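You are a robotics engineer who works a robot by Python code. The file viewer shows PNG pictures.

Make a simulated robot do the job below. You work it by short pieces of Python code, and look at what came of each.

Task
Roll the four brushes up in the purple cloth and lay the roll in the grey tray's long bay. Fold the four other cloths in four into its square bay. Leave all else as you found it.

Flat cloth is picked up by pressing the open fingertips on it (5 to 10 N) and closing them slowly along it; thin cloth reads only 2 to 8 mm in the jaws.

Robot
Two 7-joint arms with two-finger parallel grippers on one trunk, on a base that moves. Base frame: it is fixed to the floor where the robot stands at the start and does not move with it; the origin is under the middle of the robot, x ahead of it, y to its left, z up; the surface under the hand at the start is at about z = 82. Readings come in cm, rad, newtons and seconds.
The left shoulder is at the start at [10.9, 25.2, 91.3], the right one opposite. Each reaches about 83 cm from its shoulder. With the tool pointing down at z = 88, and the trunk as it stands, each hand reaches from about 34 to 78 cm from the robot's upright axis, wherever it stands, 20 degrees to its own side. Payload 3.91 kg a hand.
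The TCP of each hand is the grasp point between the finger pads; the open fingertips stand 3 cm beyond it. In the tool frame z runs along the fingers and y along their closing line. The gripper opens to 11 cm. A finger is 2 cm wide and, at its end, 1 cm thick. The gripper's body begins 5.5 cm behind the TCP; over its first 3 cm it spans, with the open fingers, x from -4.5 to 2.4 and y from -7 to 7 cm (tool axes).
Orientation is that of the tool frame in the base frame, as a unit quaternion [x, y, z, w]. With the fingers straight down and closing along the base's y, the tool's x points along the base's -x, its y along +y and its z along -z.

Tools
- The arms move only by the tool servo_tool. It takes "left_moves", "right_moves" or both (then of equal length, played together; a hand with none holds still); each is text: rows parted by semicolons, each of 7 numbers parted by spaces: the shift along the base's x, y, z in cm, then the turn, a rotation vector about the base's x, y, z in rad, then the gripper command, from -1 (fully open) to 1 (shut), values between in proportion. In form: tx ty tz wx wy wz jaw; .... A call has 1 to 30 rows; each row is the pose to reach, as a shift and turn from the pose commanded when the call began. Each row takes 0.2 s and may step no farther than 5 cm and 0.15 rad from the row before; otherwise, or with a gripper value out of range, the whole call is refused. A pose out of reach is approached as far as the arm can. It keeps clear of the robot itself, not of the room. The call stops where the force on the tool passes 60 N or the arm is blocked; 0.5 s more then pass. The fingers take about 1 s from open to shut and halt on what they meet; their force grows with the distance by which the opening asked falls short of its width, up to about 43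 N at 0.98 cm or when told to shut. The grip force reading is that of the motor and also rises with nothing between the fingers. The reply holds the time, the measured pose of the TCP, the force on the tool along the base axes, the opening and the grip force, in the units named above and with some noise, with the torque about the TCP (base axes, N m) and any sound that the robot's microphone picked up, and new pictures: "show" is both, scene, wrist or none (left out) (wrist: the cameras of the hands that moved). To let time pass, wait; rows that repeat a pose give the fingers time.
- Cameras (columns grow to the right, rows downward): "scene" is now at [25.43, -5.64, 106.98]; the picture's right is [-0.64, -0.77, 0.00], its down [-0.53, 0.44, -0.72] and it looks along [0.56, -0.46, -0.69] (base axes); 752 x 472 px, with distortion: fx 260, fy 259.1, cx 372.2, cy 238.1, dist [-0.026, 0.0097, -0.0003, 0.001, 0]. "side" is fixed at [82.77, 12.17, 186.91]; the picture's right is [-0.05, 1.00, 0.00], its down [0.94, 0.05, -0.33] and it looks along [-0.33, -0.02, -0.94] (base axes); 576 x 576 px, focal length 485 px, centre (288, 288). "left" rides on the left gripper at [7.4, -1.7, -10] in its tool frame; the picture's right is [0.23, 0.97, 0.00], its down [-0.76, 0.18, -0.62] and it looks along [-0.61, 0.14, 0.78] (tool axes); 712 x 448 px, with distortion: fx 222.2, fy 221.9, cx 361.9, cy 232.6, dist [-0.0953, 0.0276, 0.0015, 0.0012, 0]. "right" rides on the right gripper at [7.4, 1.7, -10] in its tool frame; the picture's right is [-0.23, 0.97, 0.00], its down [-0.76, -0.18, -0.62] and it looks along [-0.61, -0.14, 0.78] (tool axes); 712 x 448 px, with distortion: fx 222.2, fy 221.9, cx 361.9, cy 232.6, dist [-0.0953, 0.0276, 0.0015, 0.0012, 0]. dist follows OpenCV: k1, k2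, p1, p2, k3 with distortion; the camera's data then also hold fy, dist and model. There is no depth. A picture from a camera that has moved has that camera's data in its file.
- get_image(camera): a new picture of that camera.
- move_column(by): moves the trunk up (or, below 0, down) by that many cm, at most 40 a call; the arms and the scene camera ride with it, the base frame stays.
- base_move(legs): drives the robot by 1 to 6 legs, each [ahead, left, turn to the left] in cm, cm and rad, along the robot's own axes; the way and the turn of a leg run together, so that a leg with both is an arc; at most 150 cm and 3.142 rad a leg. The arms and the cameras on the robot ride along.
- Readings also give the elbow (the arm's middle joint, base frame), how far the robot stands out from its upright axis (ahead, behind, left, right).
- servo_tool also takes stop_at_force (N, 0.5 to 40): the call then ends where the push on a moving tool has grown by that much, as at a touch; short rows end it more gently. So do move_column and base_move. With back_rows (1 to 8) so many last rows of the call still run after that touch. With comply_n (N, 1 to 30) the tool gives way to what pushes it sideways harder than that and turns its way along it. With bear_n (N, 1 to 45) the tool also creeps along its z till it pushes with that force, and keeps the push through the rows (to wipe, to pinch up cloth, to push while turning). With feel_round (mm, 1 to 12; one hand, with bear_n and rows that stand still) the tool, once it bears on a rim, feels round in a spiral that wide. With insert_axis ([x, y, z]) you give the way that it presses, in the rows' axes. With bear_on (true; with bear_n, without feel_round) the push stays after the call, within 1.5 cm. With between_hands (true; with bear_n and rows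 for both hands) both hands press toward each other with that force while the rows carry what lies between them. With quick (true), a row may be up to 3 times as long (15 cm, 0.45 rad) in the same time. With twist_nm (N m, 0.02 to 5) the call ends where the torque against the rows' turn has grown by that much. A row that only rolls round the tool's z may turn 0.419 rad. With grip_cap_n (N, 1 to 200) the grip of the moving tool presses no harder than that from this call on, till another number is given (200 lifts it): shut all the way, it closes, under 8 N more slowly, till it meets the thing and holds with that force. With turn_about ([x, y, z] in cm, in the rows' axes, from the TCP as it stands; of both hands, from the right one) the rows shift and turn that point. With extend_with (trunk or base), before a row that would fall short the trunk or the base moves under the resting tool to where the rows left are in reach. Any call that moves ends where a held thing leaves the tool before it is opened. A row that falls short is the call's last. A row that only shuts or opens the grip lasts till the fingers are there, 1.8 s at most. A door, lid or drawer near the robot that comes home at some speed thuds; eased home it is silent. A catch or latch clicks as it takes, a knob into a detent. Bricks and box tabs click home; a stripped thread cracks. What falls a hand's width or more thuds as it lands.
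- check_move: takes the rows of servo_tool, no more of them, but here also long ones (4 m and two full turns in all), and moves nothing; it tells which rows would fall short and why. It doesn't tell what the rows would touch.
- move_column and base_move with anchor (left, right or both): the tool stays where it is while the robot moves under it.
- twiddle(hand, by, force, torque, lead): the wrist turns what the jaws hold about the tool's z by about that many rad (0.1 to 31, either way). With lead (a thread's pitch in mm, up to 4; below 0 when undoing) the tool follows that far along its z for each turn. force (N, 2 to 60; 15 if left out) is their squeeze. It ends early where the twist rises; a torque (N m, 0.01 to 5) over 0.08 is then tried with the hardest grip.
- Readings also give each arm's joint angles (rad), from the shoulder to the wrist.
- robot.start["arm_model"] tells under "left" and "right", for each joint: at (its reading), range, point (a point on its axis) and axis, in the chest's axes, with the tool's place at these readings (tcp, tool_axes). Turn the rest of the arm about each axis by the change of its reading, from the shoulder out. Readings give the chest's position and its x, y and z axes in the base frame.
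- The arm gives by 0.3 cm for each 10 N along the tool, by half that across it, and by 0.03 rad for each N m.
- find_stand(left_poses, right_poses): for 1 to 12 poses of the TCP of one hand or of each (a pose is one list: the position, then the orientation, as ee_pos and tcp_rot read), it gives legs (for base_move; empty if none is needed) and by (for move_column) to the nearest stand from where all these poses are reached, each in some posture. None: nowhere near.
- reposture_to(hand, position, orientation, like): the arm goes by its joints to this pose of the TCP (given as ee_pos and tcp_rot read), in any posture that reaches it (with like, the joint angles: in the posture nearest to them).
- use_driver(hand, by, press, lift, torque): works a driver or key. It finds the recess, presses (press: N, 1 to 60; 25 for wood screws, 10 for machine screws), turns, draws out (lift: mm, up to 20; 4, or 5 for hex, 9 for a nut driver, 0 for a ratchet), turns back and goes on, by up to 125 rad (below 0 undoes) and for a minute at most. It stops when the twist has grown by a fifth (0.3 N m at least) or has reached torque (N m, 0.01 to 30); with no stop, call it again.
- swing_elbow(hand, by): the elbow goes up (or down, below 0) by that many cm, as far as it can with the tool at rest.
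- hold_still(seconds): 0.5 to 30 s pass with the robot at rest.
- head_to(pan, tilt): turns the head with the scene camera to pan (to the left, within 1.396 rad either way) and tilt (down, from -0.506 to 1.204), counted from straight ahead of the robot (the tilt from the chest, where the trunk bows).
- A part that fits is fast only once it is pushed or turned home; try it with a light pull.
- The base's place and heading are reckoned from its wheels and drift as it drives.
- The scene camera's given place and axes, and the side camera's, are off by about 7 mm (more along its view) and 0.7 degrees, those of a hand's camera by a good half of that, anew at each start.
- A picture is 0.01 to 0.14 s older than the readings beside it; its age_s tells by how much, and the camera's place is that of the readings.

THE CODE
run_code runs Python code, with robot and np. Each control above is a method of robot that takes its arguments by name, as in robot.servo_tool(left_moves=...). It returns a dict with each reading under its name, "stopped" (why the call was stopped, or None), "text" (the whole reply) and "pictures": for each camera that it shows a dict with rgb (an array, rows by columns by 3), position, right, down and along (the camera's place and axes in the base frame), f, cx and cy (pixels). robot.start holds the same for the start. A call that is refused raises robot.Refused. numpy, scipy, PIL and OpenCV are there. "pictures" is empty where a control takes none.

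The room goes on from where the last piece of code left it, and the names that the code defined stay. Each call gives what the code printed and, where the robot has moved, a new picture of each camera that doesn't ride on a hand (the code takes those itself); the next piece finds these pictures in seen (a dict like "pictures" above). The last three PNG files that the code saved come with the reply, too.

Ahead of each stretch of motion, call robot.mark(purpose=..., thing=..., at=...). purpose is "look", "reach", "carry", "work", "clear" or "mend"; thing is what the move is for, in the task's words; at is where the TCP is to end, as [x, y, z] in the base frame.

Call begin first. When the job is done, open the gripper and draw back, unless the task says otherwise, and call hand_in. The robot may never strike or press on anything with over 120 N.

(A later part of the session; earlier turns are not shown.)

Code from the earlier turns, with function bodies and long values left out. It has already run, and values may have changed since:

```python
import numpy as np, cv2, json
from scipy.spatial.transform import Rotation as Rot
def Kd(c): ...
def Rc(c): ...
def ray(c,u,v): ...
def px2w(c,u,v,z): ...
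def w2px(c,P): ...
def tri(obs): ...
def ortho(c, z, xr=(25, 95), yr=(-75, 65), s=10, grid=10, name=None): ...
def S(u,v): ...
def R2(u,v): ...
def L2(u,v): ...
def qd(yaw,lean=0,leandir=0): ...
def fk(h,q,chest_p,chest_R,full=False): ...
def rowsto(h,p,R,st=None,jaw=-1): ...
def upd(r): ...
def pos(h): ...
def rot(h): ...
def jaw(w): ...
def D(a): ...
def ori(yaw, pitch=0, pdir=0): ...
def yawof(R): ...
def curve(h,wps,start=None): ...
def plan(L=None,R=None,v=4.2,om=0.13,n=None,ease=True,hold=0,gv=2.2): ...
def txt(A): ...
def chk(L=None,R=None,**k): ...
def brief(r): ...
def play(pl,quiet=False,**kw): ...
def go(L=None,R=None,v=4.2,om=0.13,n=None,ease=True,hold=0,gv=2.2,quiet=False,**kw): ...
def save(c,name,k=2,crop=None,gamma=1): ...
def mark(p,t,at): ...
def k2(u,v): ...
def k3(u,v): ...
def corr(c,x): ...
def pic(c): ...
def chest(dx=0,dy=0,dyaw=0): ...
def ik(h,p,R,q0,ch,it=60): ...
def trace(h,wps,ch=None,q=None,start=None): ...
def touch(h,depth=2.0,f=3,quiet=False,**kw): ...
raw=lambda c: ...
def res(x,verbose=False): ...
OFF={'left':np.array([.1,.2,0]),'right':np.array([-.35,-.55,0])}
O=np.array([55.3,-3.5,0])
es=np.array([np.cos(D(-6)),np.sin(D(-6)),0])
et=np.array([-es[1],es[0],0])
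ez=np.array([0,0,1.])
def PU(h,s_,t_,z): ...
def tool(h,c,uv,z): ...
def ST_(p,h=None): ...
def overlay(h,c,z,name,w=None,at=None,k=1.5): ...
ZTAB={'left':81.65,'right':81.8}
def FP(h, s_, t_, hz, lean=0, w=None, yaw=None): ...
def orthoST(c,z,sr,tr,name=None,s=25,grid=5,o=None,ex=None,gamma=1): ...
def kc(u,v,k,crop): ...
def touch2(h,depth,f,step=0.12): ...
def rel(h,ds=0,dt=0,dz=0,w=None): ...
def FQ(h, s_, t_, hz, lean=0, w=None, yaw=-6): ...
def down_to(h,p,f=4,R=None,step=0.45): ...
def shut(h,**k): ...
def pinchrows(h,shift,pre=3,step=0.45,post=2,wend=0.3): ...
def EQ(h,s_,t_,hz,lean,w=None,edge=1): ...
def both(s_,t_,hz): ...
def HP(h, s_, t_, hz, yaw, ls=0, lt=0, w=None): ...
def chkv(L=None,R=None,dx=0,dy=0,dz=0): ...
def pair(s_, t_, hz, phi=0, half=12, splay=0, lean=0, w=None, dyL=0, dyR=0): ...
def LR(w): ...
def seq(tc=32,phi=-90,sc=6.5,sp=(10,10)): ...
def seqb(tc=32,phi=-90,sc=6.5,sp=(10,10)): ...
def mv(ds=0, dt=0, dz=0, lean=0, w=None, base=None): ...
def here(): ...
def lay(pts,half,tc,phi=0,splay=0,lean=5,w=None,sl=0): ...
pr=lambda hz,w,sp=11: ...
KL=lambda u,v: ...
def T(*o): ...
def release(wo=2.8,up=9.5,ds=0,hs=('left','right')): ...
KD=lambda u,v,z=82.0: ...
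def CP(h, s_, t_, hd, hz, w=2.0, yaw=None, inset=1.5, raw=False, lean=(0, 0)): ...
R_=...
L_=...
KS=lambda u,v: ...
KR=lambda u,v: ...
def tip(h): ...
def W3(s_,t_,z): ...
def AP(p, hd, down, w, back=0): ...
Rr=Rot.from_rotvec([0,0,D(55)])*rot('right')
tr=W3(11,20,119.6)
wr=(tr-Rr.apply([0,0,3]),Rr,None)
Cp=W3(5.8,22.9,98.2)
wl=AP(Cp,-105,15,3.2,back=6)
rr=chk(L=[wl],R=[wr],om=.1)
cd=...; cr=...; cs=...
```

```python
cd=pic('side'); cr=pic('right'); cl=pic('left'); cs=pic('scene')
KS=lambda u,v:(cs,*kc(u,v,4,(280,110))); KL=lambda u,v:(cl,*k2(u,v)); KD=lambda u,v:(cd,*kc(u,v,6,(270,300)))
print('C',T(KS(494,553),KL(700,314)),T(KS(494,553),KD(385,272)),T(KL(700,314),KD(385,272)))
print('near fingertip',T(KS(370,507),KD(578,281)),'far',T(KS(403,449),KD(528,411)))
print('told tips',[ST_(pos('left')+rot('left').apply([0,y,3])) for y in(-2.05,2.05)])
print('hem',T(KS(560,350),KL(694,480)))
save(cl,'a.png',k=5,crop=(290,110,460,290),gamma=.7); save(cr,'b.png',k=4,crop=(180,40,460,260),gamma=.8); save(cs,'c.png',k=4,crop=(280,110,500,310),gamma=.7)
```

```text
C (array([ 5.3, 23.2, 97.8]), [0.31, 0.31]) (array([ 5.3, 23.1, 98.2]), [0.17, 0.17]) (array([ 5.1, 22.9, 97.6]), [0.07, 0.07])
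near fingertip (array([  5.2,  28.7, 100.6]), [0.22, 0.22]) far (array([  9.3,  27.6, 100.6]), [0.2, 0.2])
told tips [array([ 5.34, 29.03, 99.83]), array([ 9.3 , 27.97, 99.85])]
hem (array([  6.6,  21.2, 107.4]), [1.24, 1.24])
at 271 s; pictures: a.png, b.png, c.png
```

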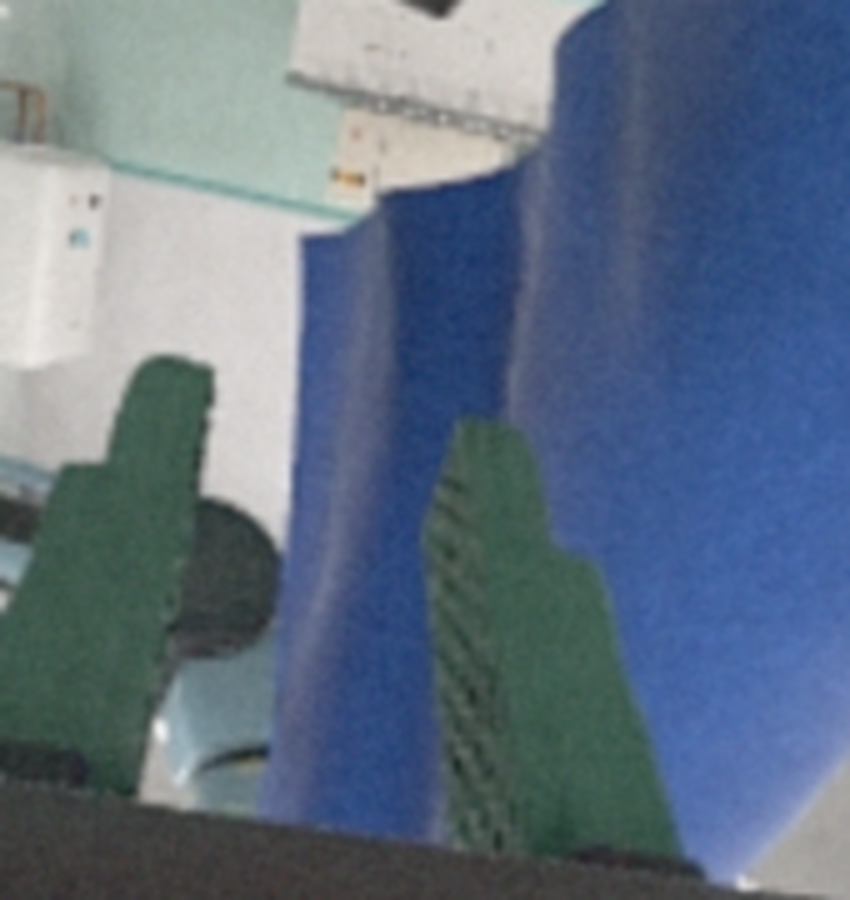

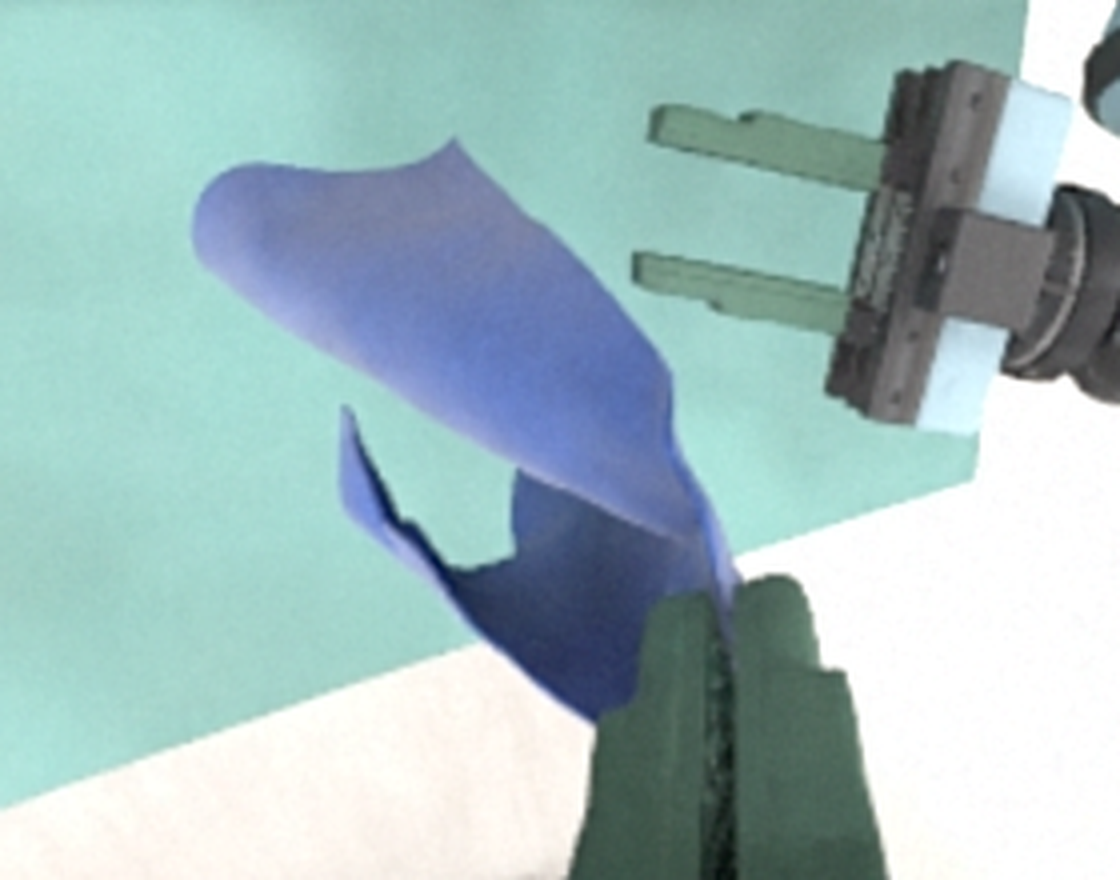

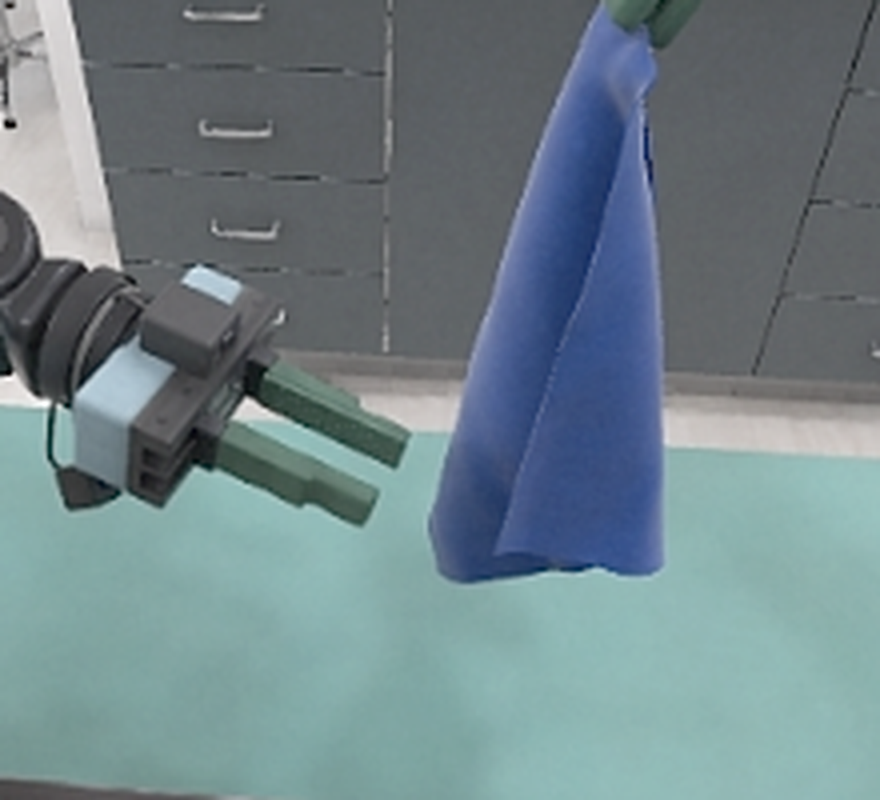

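```python
wl=AP(W3(5.05,21.1,98.35),-105,15,3.0)
mark('reach','blue cloth',wl[0])
go(L=[wl],v=2.0,quiet=True)
cl=pic('left'); cr=pic('right'); cs=pic('scene')
save(cl,'a.png',k=5,crop=(290,110,460,290),gamma=.7); save(cr,'b.png',k=4,crop=(180,40,460,260),gamma=.8); save(cs,'c.png',k=7,crop=(340,180,470,280),gamma=.7)
```

```text
at 272 s; pictures: scene, side, a.png, b.png, c.png
```

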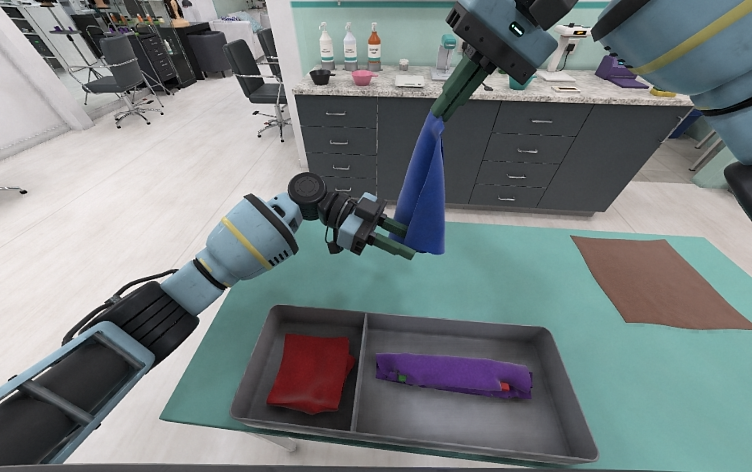

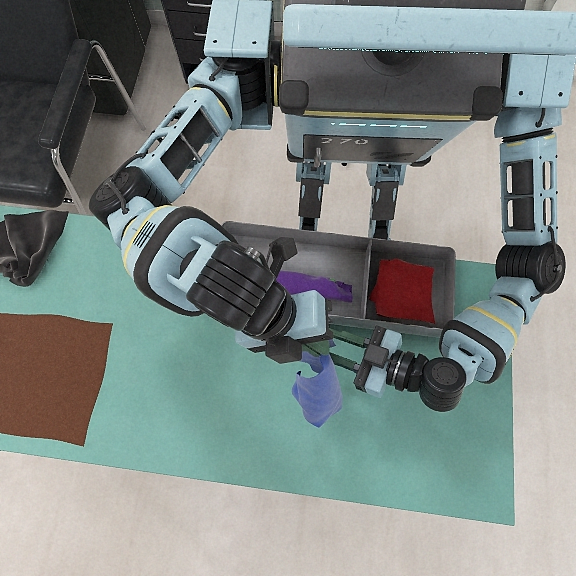

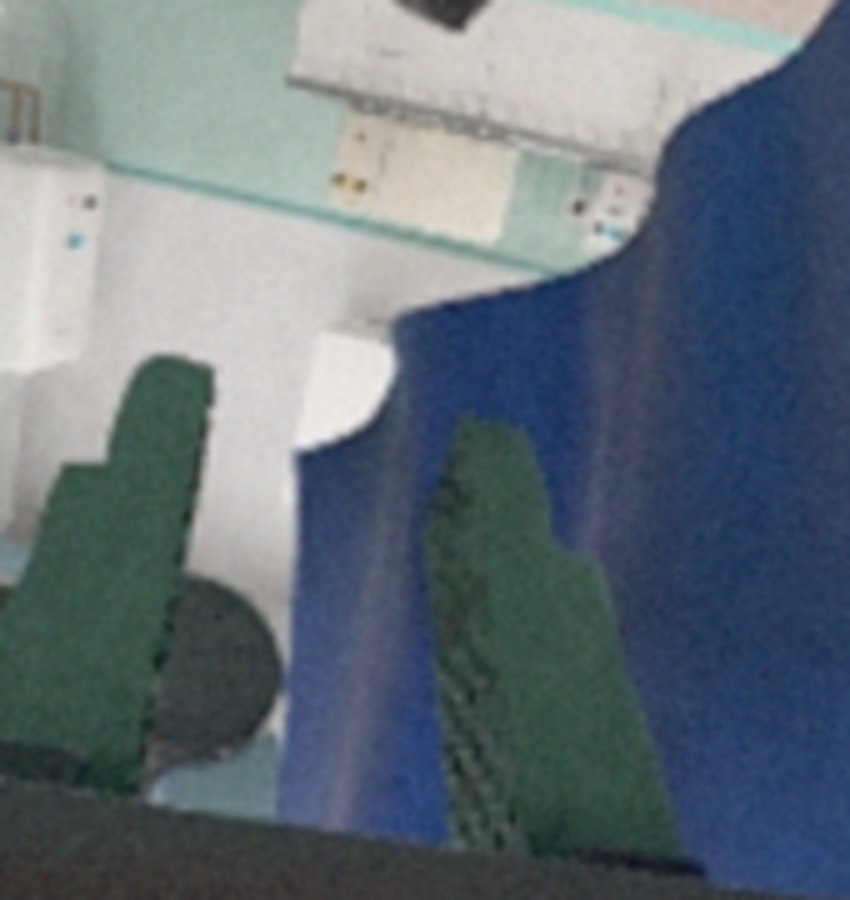

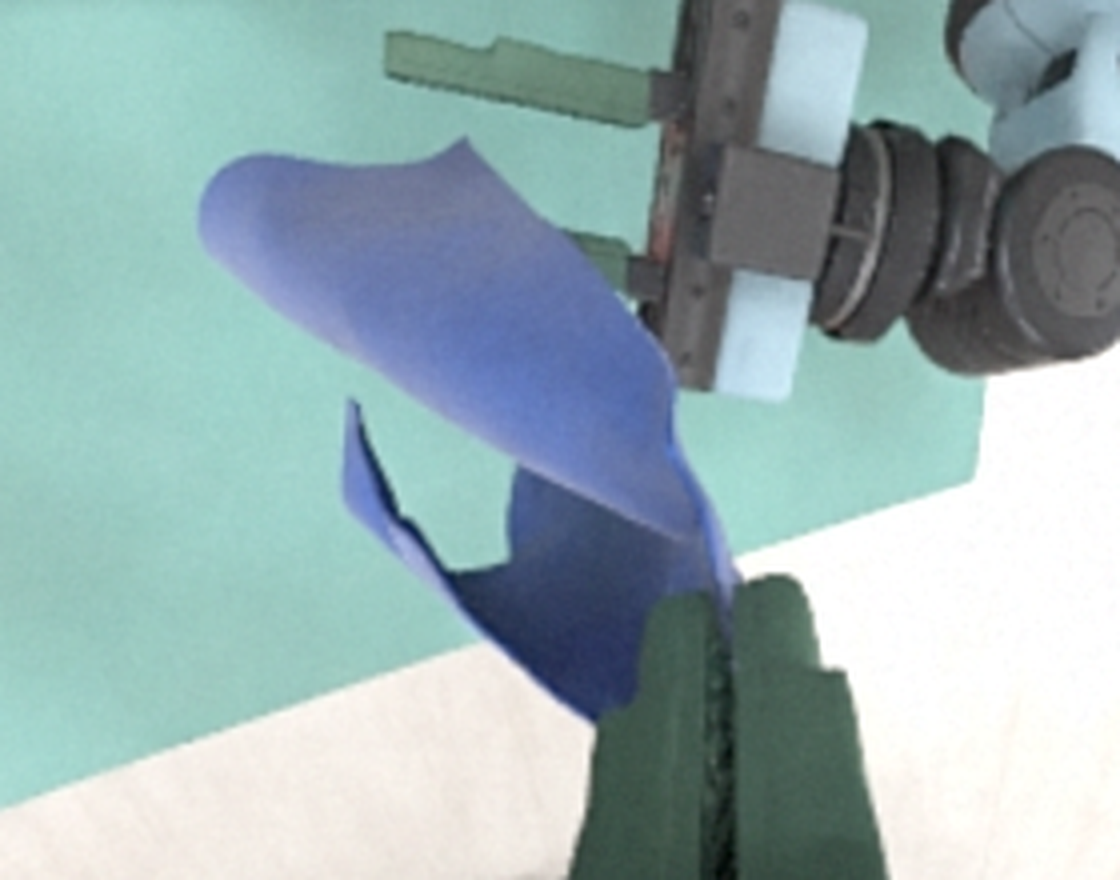

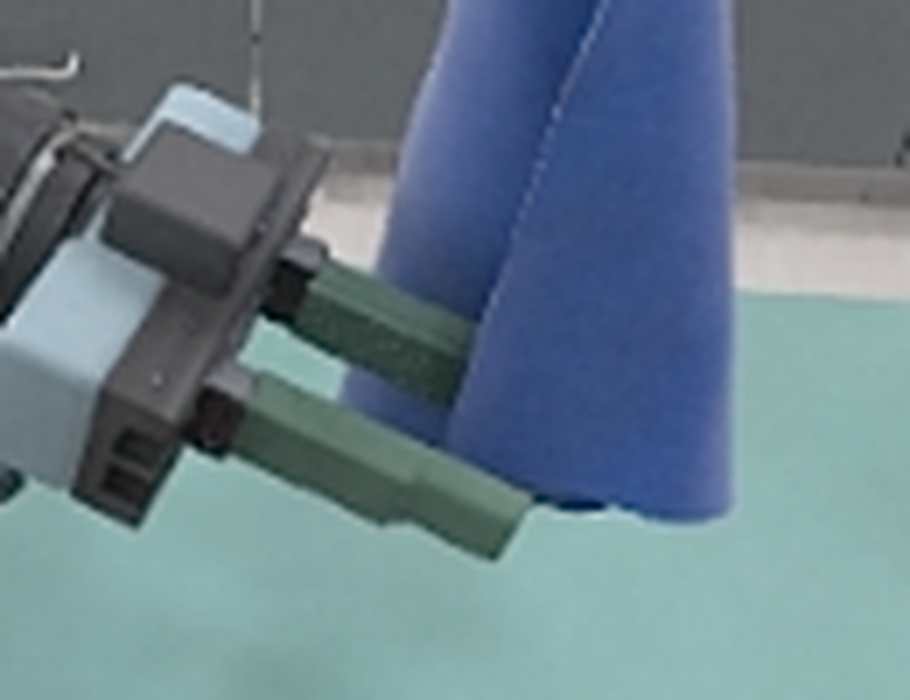

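```python
mark('work','blue cloth',pos('left'))
r=play({'left':np.array([rel('left',w=1.6),rel('left',w=0),rel('left',w=0)])})
def HZ(h,s_,t_,z,yaw,ls=0,lt=0,w=None): return HP(h,s_,t_,z-ZTAB[h],yaw,ls,lt,w)
L_=[HZ('left',5,30,103.5,-107,-5,-55),HZ('left',5,38,108.5,-102,0,-35),HZ('left',4.5,44.5,111,-98,0,-12),HZ('left',4,47.8,110,-96,0,0)]
R_=[HZ('right',10,21,120,-20,10,30),HZ('right',8.5,22.5,119,-45,12,30),HZ('right',6,25,115,-70,8,33),HZ('right',4,26.8,110,-88,5,35)]
rr=chk(L=L_,R=R_,v=3.4)
if 'every row' in rr['text'] and r['left_grip_width']>0.02:
    mark('work','blue cloth',L_[-1][0])
    r=go(L=L_,R=R_,v=3.4)
save(pic('left'),'a.png',k=2,gamma=.8); save(pic('right'),'b.png',k=2); save(pic('scene'),'c.png',k=4,crop=(170,100,460,330),gamma=.7)
```

```text
t=274.4 stopped=None
  L p=[63.54 19.64 99.08] yaw=-110.6 F=[-0.3 -0.9  1.4] w=0.19 g=26.0 q=[ 1.38  0.24 -0.94  1.26  2.09 -1.26 -1.27] el=[ 46.  56. 100.]
  R p=[ 68.04  13.82 122.15] yaw=2.3 F=[-0.9  0.  -0.6] w=0.23 g=26.8 q=[ 2.08  0.49 -1.03  1.38 -1.36  1.71 -2.21] el=[ 48. -13. 122.]
  left_mean force: [-0.15, -1.01, 1.51]
  right_mean force: [-0.91, -0.09, -0.5]
  left joints allow a turn about the tool's z of: [1.745, -4.538]
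15 rows: every row is in reach
t=277.9 stopped=None
  L p=[ 64.33  44.43 112.98] yaw=-96.0 F=[ 0.  -0.2  0. ] w=0.19 g=25.8 q=[ 2.21  0.63 -1.45  1.59  1.77 -1.83 -0.68] el=[ 46.  68. 124.]
  R p=[ 61.28  20.87 112.48] yaw=-84.4 F=[-1.  -0.3 -0.4] w=0.23 g=26.4 q=[ 1.92  0.58 -1.15  1.86 -1.49  1.34 -0.33] el=[ 48. -16. 116.]
  left joints allow a turn about the tool's z of: [2.269, -3.665]
  right joints allow a turn about the tool's z of: [3.316, -2.618]
at 279 s; pictures: scene, side, a.png, b.png, c.png
```

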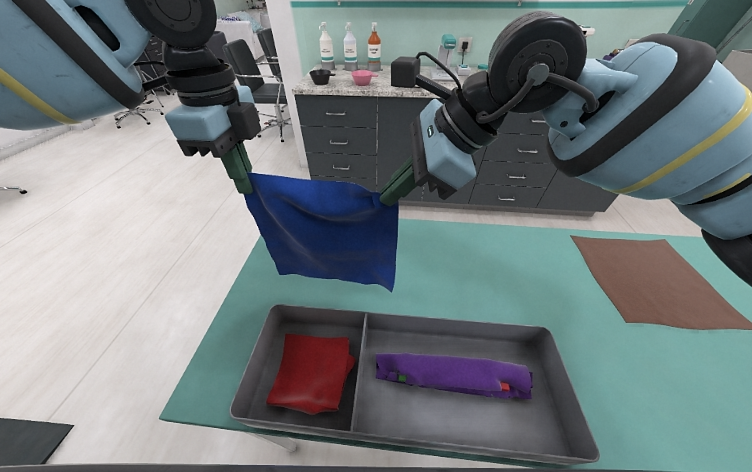

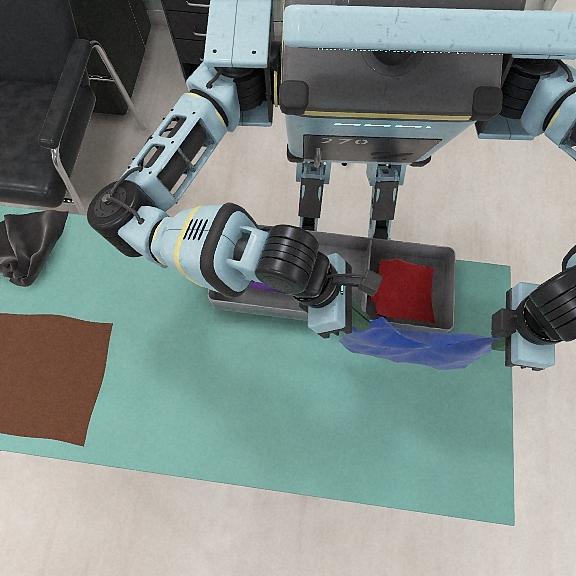

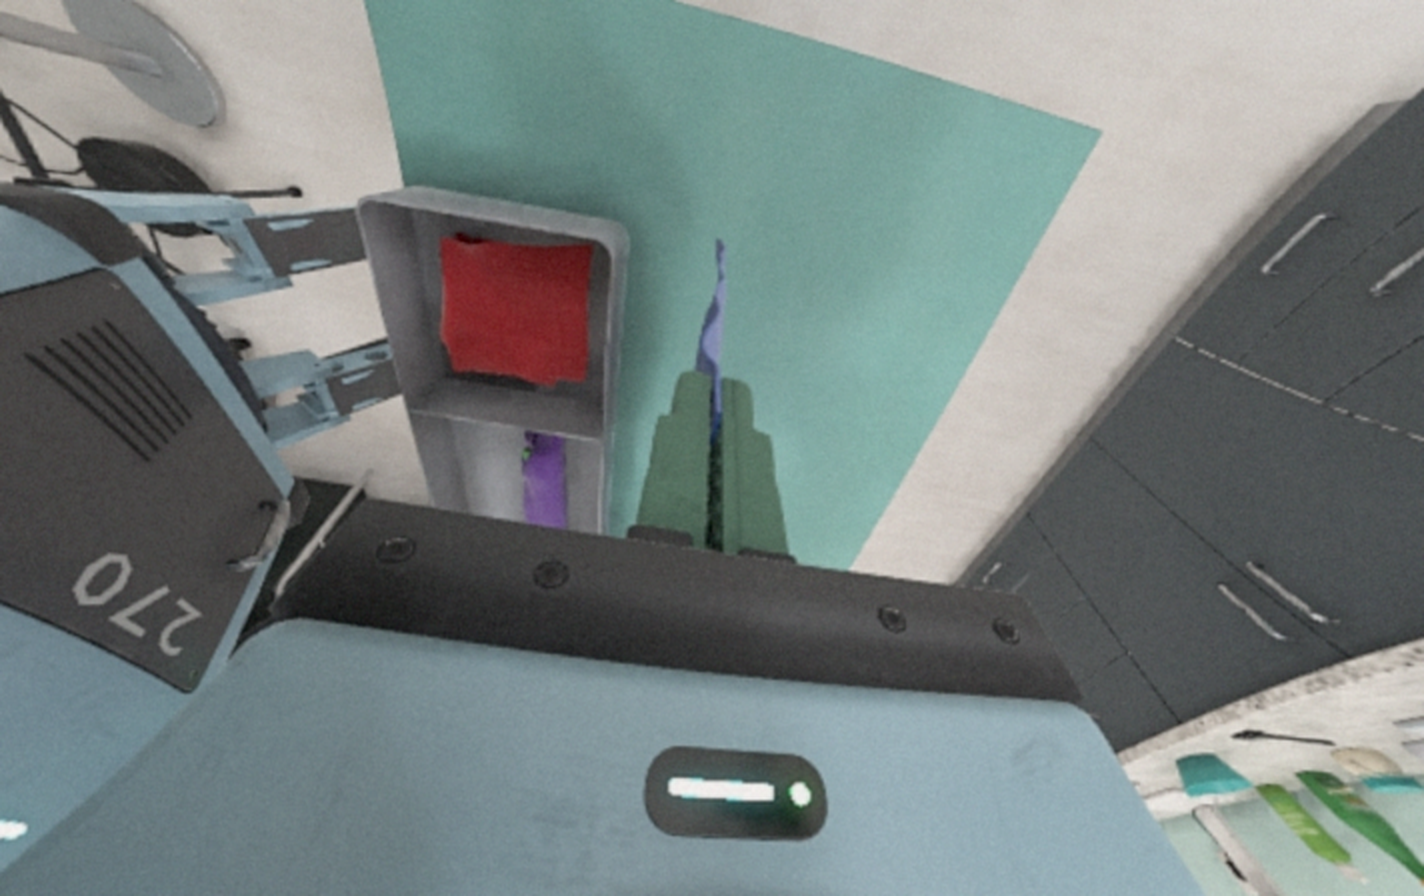

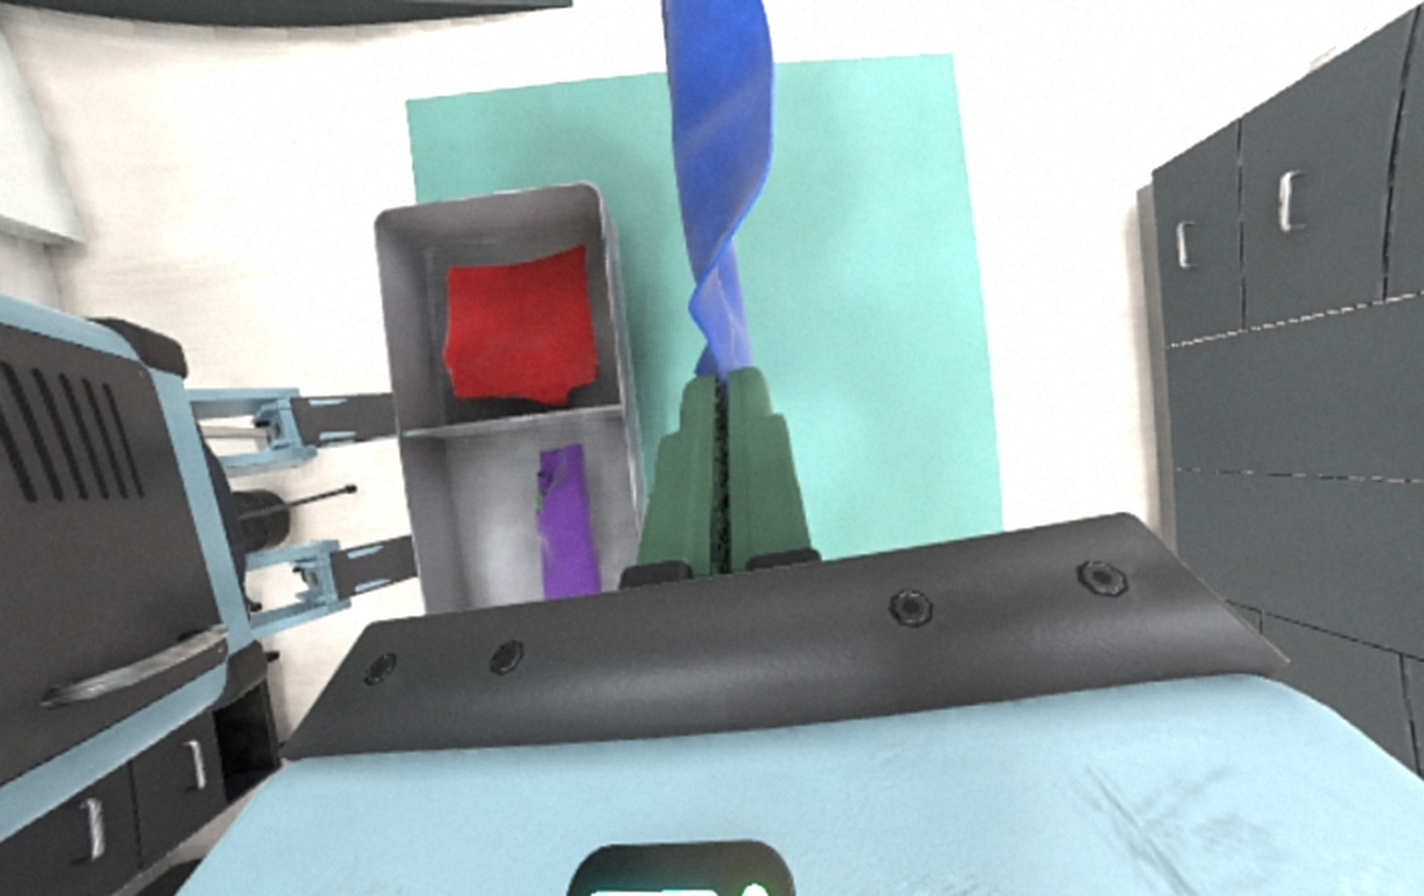

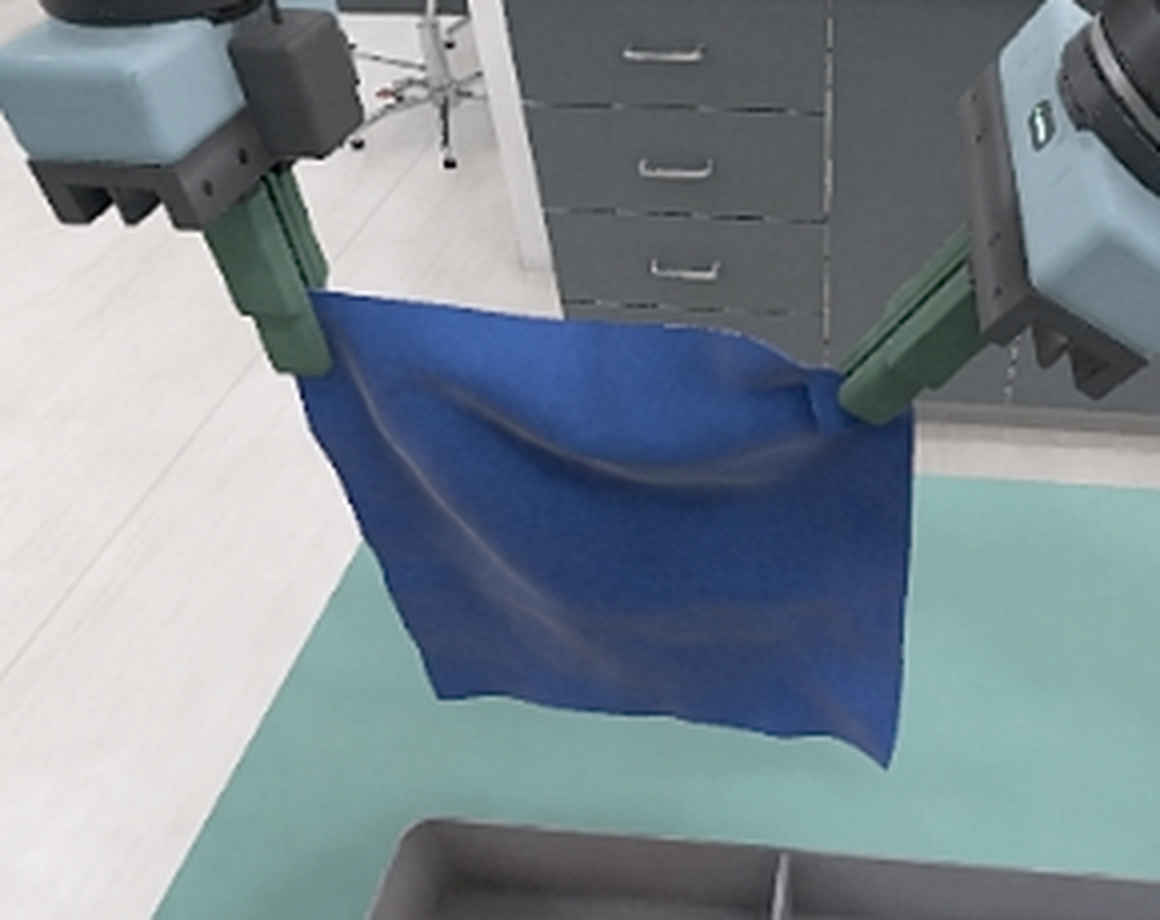

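```python
cd=pic('side'); cr=pic('right'); cl=pic('left'); cs=pic('scene')
KS=lambda u,v:(cs,*kc(u,v,4,(170,100))); KL=lambda u,v:(cl,*k2(u,v)); KR=lambda u,v:(cr,*k2(u,v))
def onplane(c,u,v,s0):
    o,w=ray(c,u,v); k=(s0-(o-O)@es)/(w@es); return ST_(o+k*w).round(1)
print('BL',T(KS(438,697),KL(719,240)))
for p in[(438,697),(660,716),(830,738),(888,769),(312,291),(560,320),(730,332),(913,412)]: print(p,onplane(*KS(*p),4.0))
print(ST_(tip('left')),ST_(tip('right')))
save(cd,'a.png',k=6,crop=(320,290,520,400),gamma=.7)
```

```text
BL (array([ 3.9, 49.3, 87.9]), [0.2, 0.2])
(438, 697) [ 4.  49.1 88. ]
(660, 716) [ 4.  36.8 88.2]
(830, 738) [ 4.  27.8 87.7]
(888, 769) [ 4.  24.6 85.2]
(312, 291) [  4.   47.1 113.3]
(560, 320) [  4.   37.8 112.6]
(730, 332) [  4.   31.6 112.6]
(913, 412) [  4.   24.9 109.5]
[  3.95  48.62 109.98] [  3.66  26.58 110.03]
at 279 s; pictures: a.png
```

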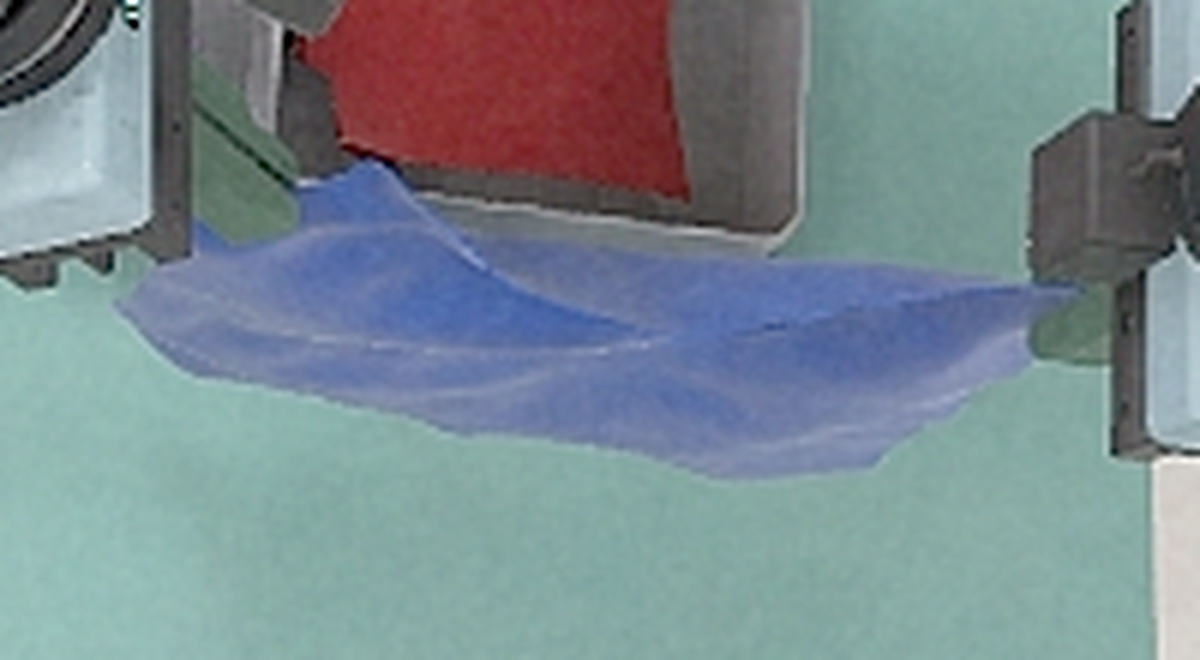

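```python
def TP(h,s_,t_,hz,inw,phi,w=None,dyaw=0):
    # pads parallel to the hem; fingers lean 'inw' deg inwards along the hem, and the pads' plane tilts phi deg (fingers to +s)
    sg=1 if h=='left' else -1
    R=Rot.from_rotvec(-et*D(phi))*Rot.from_rotvec(-es*sg*D(inw))*ori(-96+dyaw)
    return (PU(h,s_,t_,ZTAB[h]+hz)-R.apply([0,0,3]),R,w)
def clear(h,wp,wo=3):
    p,R,_=wp; g=np.mgrid[-2.4:2.41:0.6,-7:7.01:0.35,-8.5:-5.49:1.5].reshape(3,-1).T
    g=np.r_[g,np.mgrid[-4.5:-2.39:0.7,-2.5:2.51:0.5,-8.5:-5.49:1.5].reshape(3,-1).T,np.mgrid[-1:1.01:1,-1:1.01:2,-5.5:0.6:0.5].reshape(3,-1).T*[1,wo/2+1.7,1],np.mgrid[5.5:9.6:1,-3.7:3.8:1.2,-12:-7.9:2].reshape(3,-1).T]
    P=p+R.apply(g)-O-OFF[h]; Q=np.c_[P@es,P@et,P[:,2]]; d=9e9
    for lo,hi in[((-3.7,-5.2),(-2.8,47.8)),((-22.4,-5.2),(-21.7,47.8)),((-22.4,47),(-2.8,47.8)),((-22.4,28.6),(-2.8,29.4)),((-22.4,-5.2),(-2.8,-4.4))]:
        e=np.maximum(0,np.maximum(np.r_[lo,0]-Q,Q-np.r_[hi,88.6])); d=min(d,np.linalg.norm(e,axis=1).min())
    return round(d,2)
tl,trr=48.3,26.4
pts=[(1.9,23.6,0,33,0),(3.4,21.6,0,32,0),(9,16.6,0,30,4),(15.6,10.6,0,27,8)]
L_=[TP('left',s_,tl,z,a,p) for s_,z,a,b,p in pts]; R_=[TP('right',s_,trr,z,b,p,dyaw=5) for s_,z,a,b,p in pts]
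print(clear('left',TP('left',4.6,tl,3.2,0,28)),clear('right',TP('right',4.6,trr,3.0,15,22,dyaw=10)))
rr=chk(L=L_,R=R_,v=2)
if 'every row' in rr['text']:
    mark('work','blue cloth',L_[-1][0])
    r=go(L=L_,R=R_,v=2)
    cs=pic('scene'); save(cs,'a.png',k=4,crop=(200,150,460,330),gamma=.7); orthoST(cs,81.9,(-4,22),(18,56),'b.png',s=25,gamma=.7); save(pic('left'),'c.png',k=2,gamma=.8)
```

```text
0.47 0.68
14 rows: every row is in reach
t=282.1 stopped=None
  L p=[75.4  43.76 95.2 ] yaw=-96.0 F=[-0.1 -0.1 -0.2] w=0.19 g=26.1 q=[ 1.93  0.49 -1.58  1.27  1.45 -1.42 -0.89] el=[ 49.  63. 115.]
  R p=[72.69 19.61 94.99] yaw=-86.8 F=[-0.5  0.  -0.4] w=0.23 g=27.0 q=[ 1.71  0.43 -1.31  1.4  -1.7   1.2  -0.68] el=[ 49. -12. 109.]
  left joints allow a turn about the tool's z of: [2.094, -3.84]
  right joints allow a turn about the tool's z of: [3.665, -2.269]
at 282 s; pictures: scene, side, a.png, b.png, c.png
```

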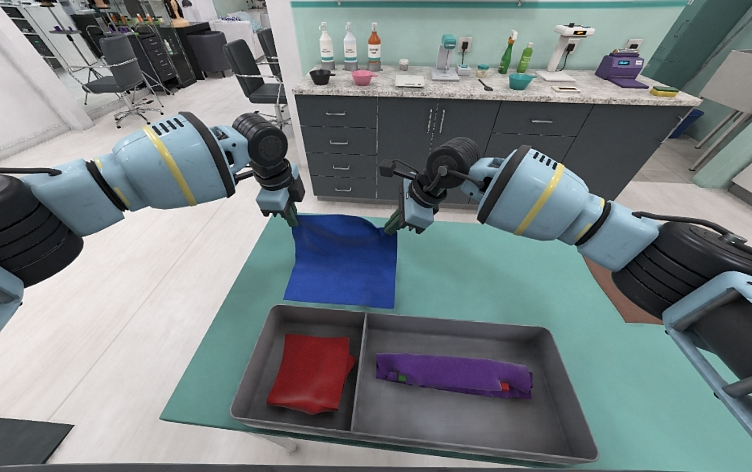

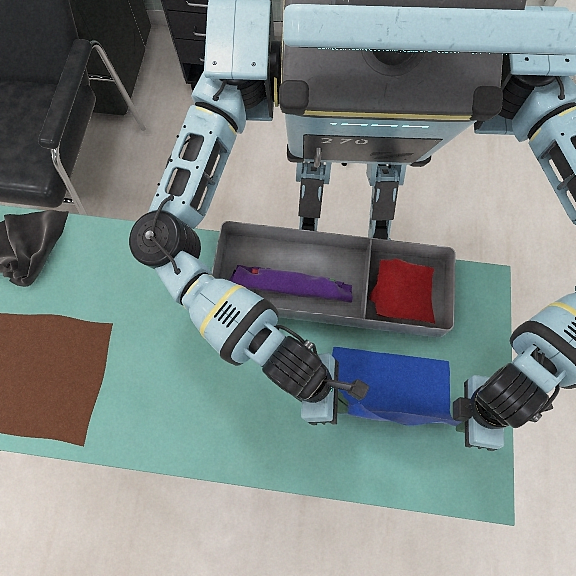

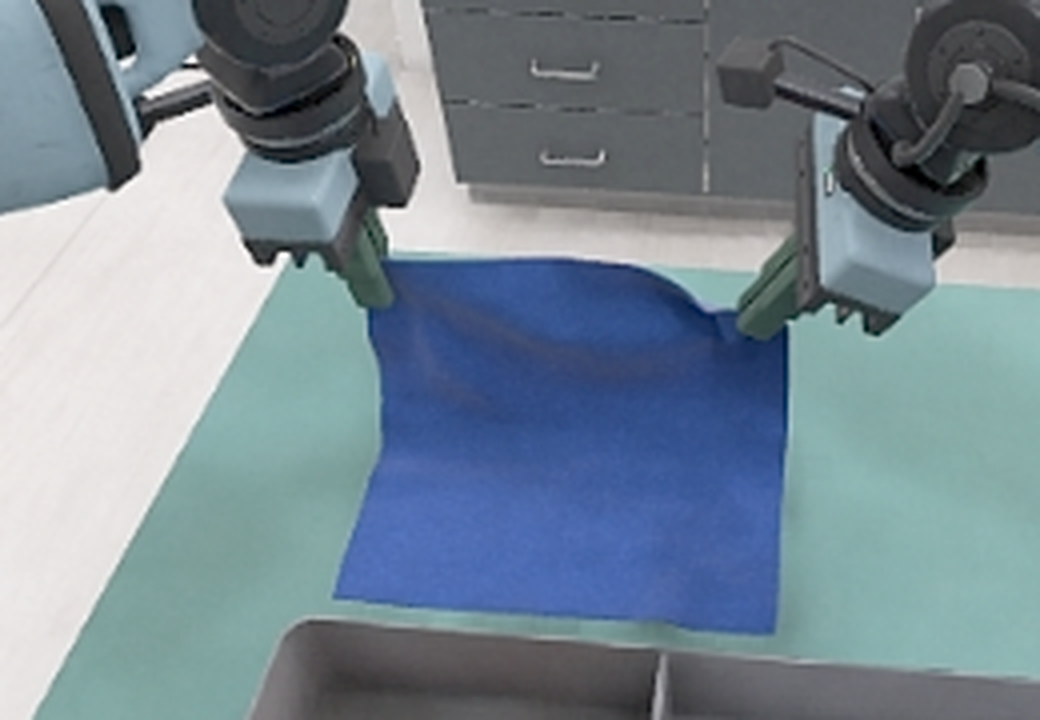

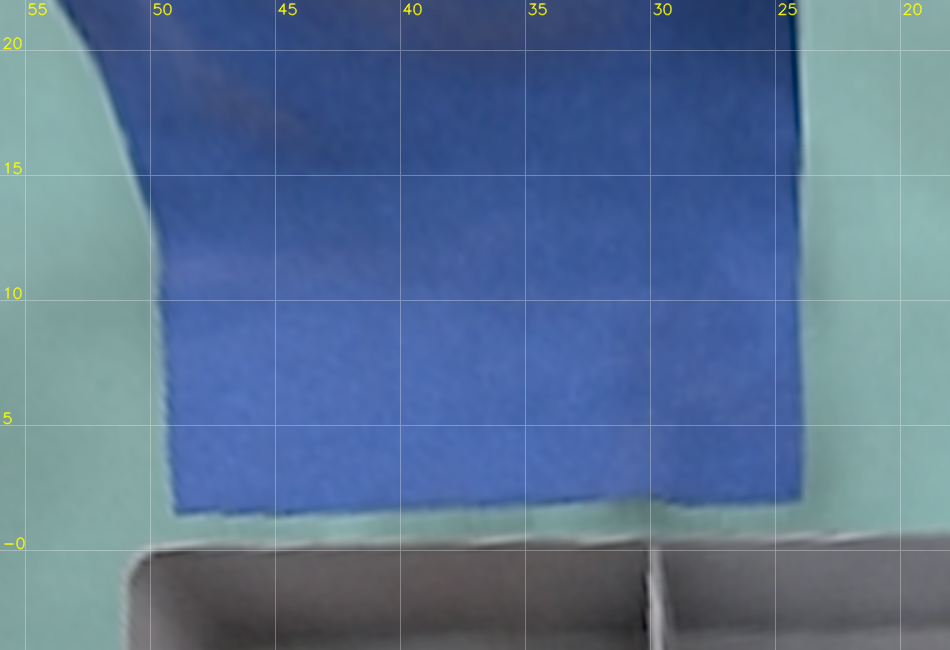

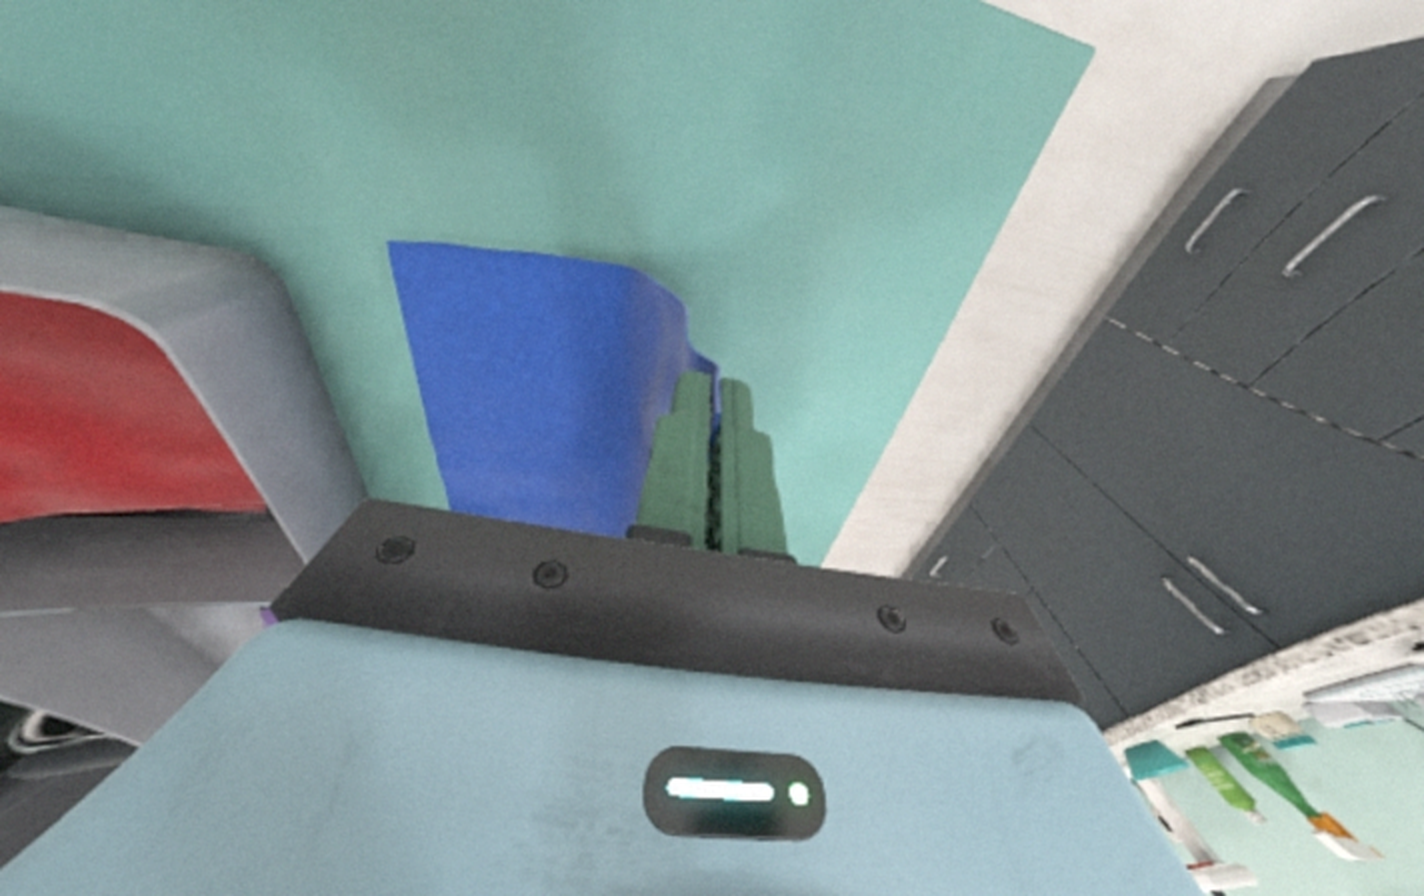

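```python
pts=[(12.5,10.0,0,24,14),(8.3,7.6,0,20,20),(5.4,4.8,0,16,22),(4.0,3.3,0,14,22)]
L_=[TP('left',s_,48.3,z,a,p) for s_,z,a,b,p in pts]; R_=[TP('right',s_+0.1,26.2,z,b,p-2,dyaw=8) for s_,z,a,b,p in pts]
cl_=[clear('left',x) for x in L_]+[clear('right',x) for x in R_]; print(cl_)
rr=chk(L=L_,R=R_,v=2)
if 'every row' in rr['text'] and min(cl_)>0.85:
    mark('work','blue cloth',L_[-1][0])
    r=go(L=L_,R=R_,v=2)
    cs=pic('scene'); save(cs,'a.png',k=5,crop=(230,210,450,330),gamma=.7); save(pic('right'),'b.png',k=2,gamma=.8); save(pic('left'),'c.png',k=2,gamma=.8)
```

```text
[np.float64(11.57), np.float64(6.45), np.float64(3.11), np.float64(1.61), np.float64(11.11), np.float64(5.97), np.float64(2.55), np.float64(1.5)]
9 rows: every row is in reach
t=284.5 stopped=None
  L p=[63.15 45.   87.79] yaw=-96.2 F=[-0.2 -0.2 -0.8] w=0.19 g=25.8 q=[ 1.77  0.83 -1.68  1.99  0.97 -1.22 -0.39] el=[ 42.  73. 112.]
  R p=[60.64 21.26 87.84] yaw=-83.1 F=[-0.8 -0.5  0.1] w=0.23 g=26.7 q=[ 1.65  0.48 -1.56  1.93 -2.25  1.29 -0.15] el=[ 47. -13. 107.]
  left joints allow a turn about the tool's z of: [2.967, -4.712]
  right joints allow a turn about the tool's z of: [3.84, -3.491]
at 284 s; pictures: scene, side, a.png, b.png, c.png
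```

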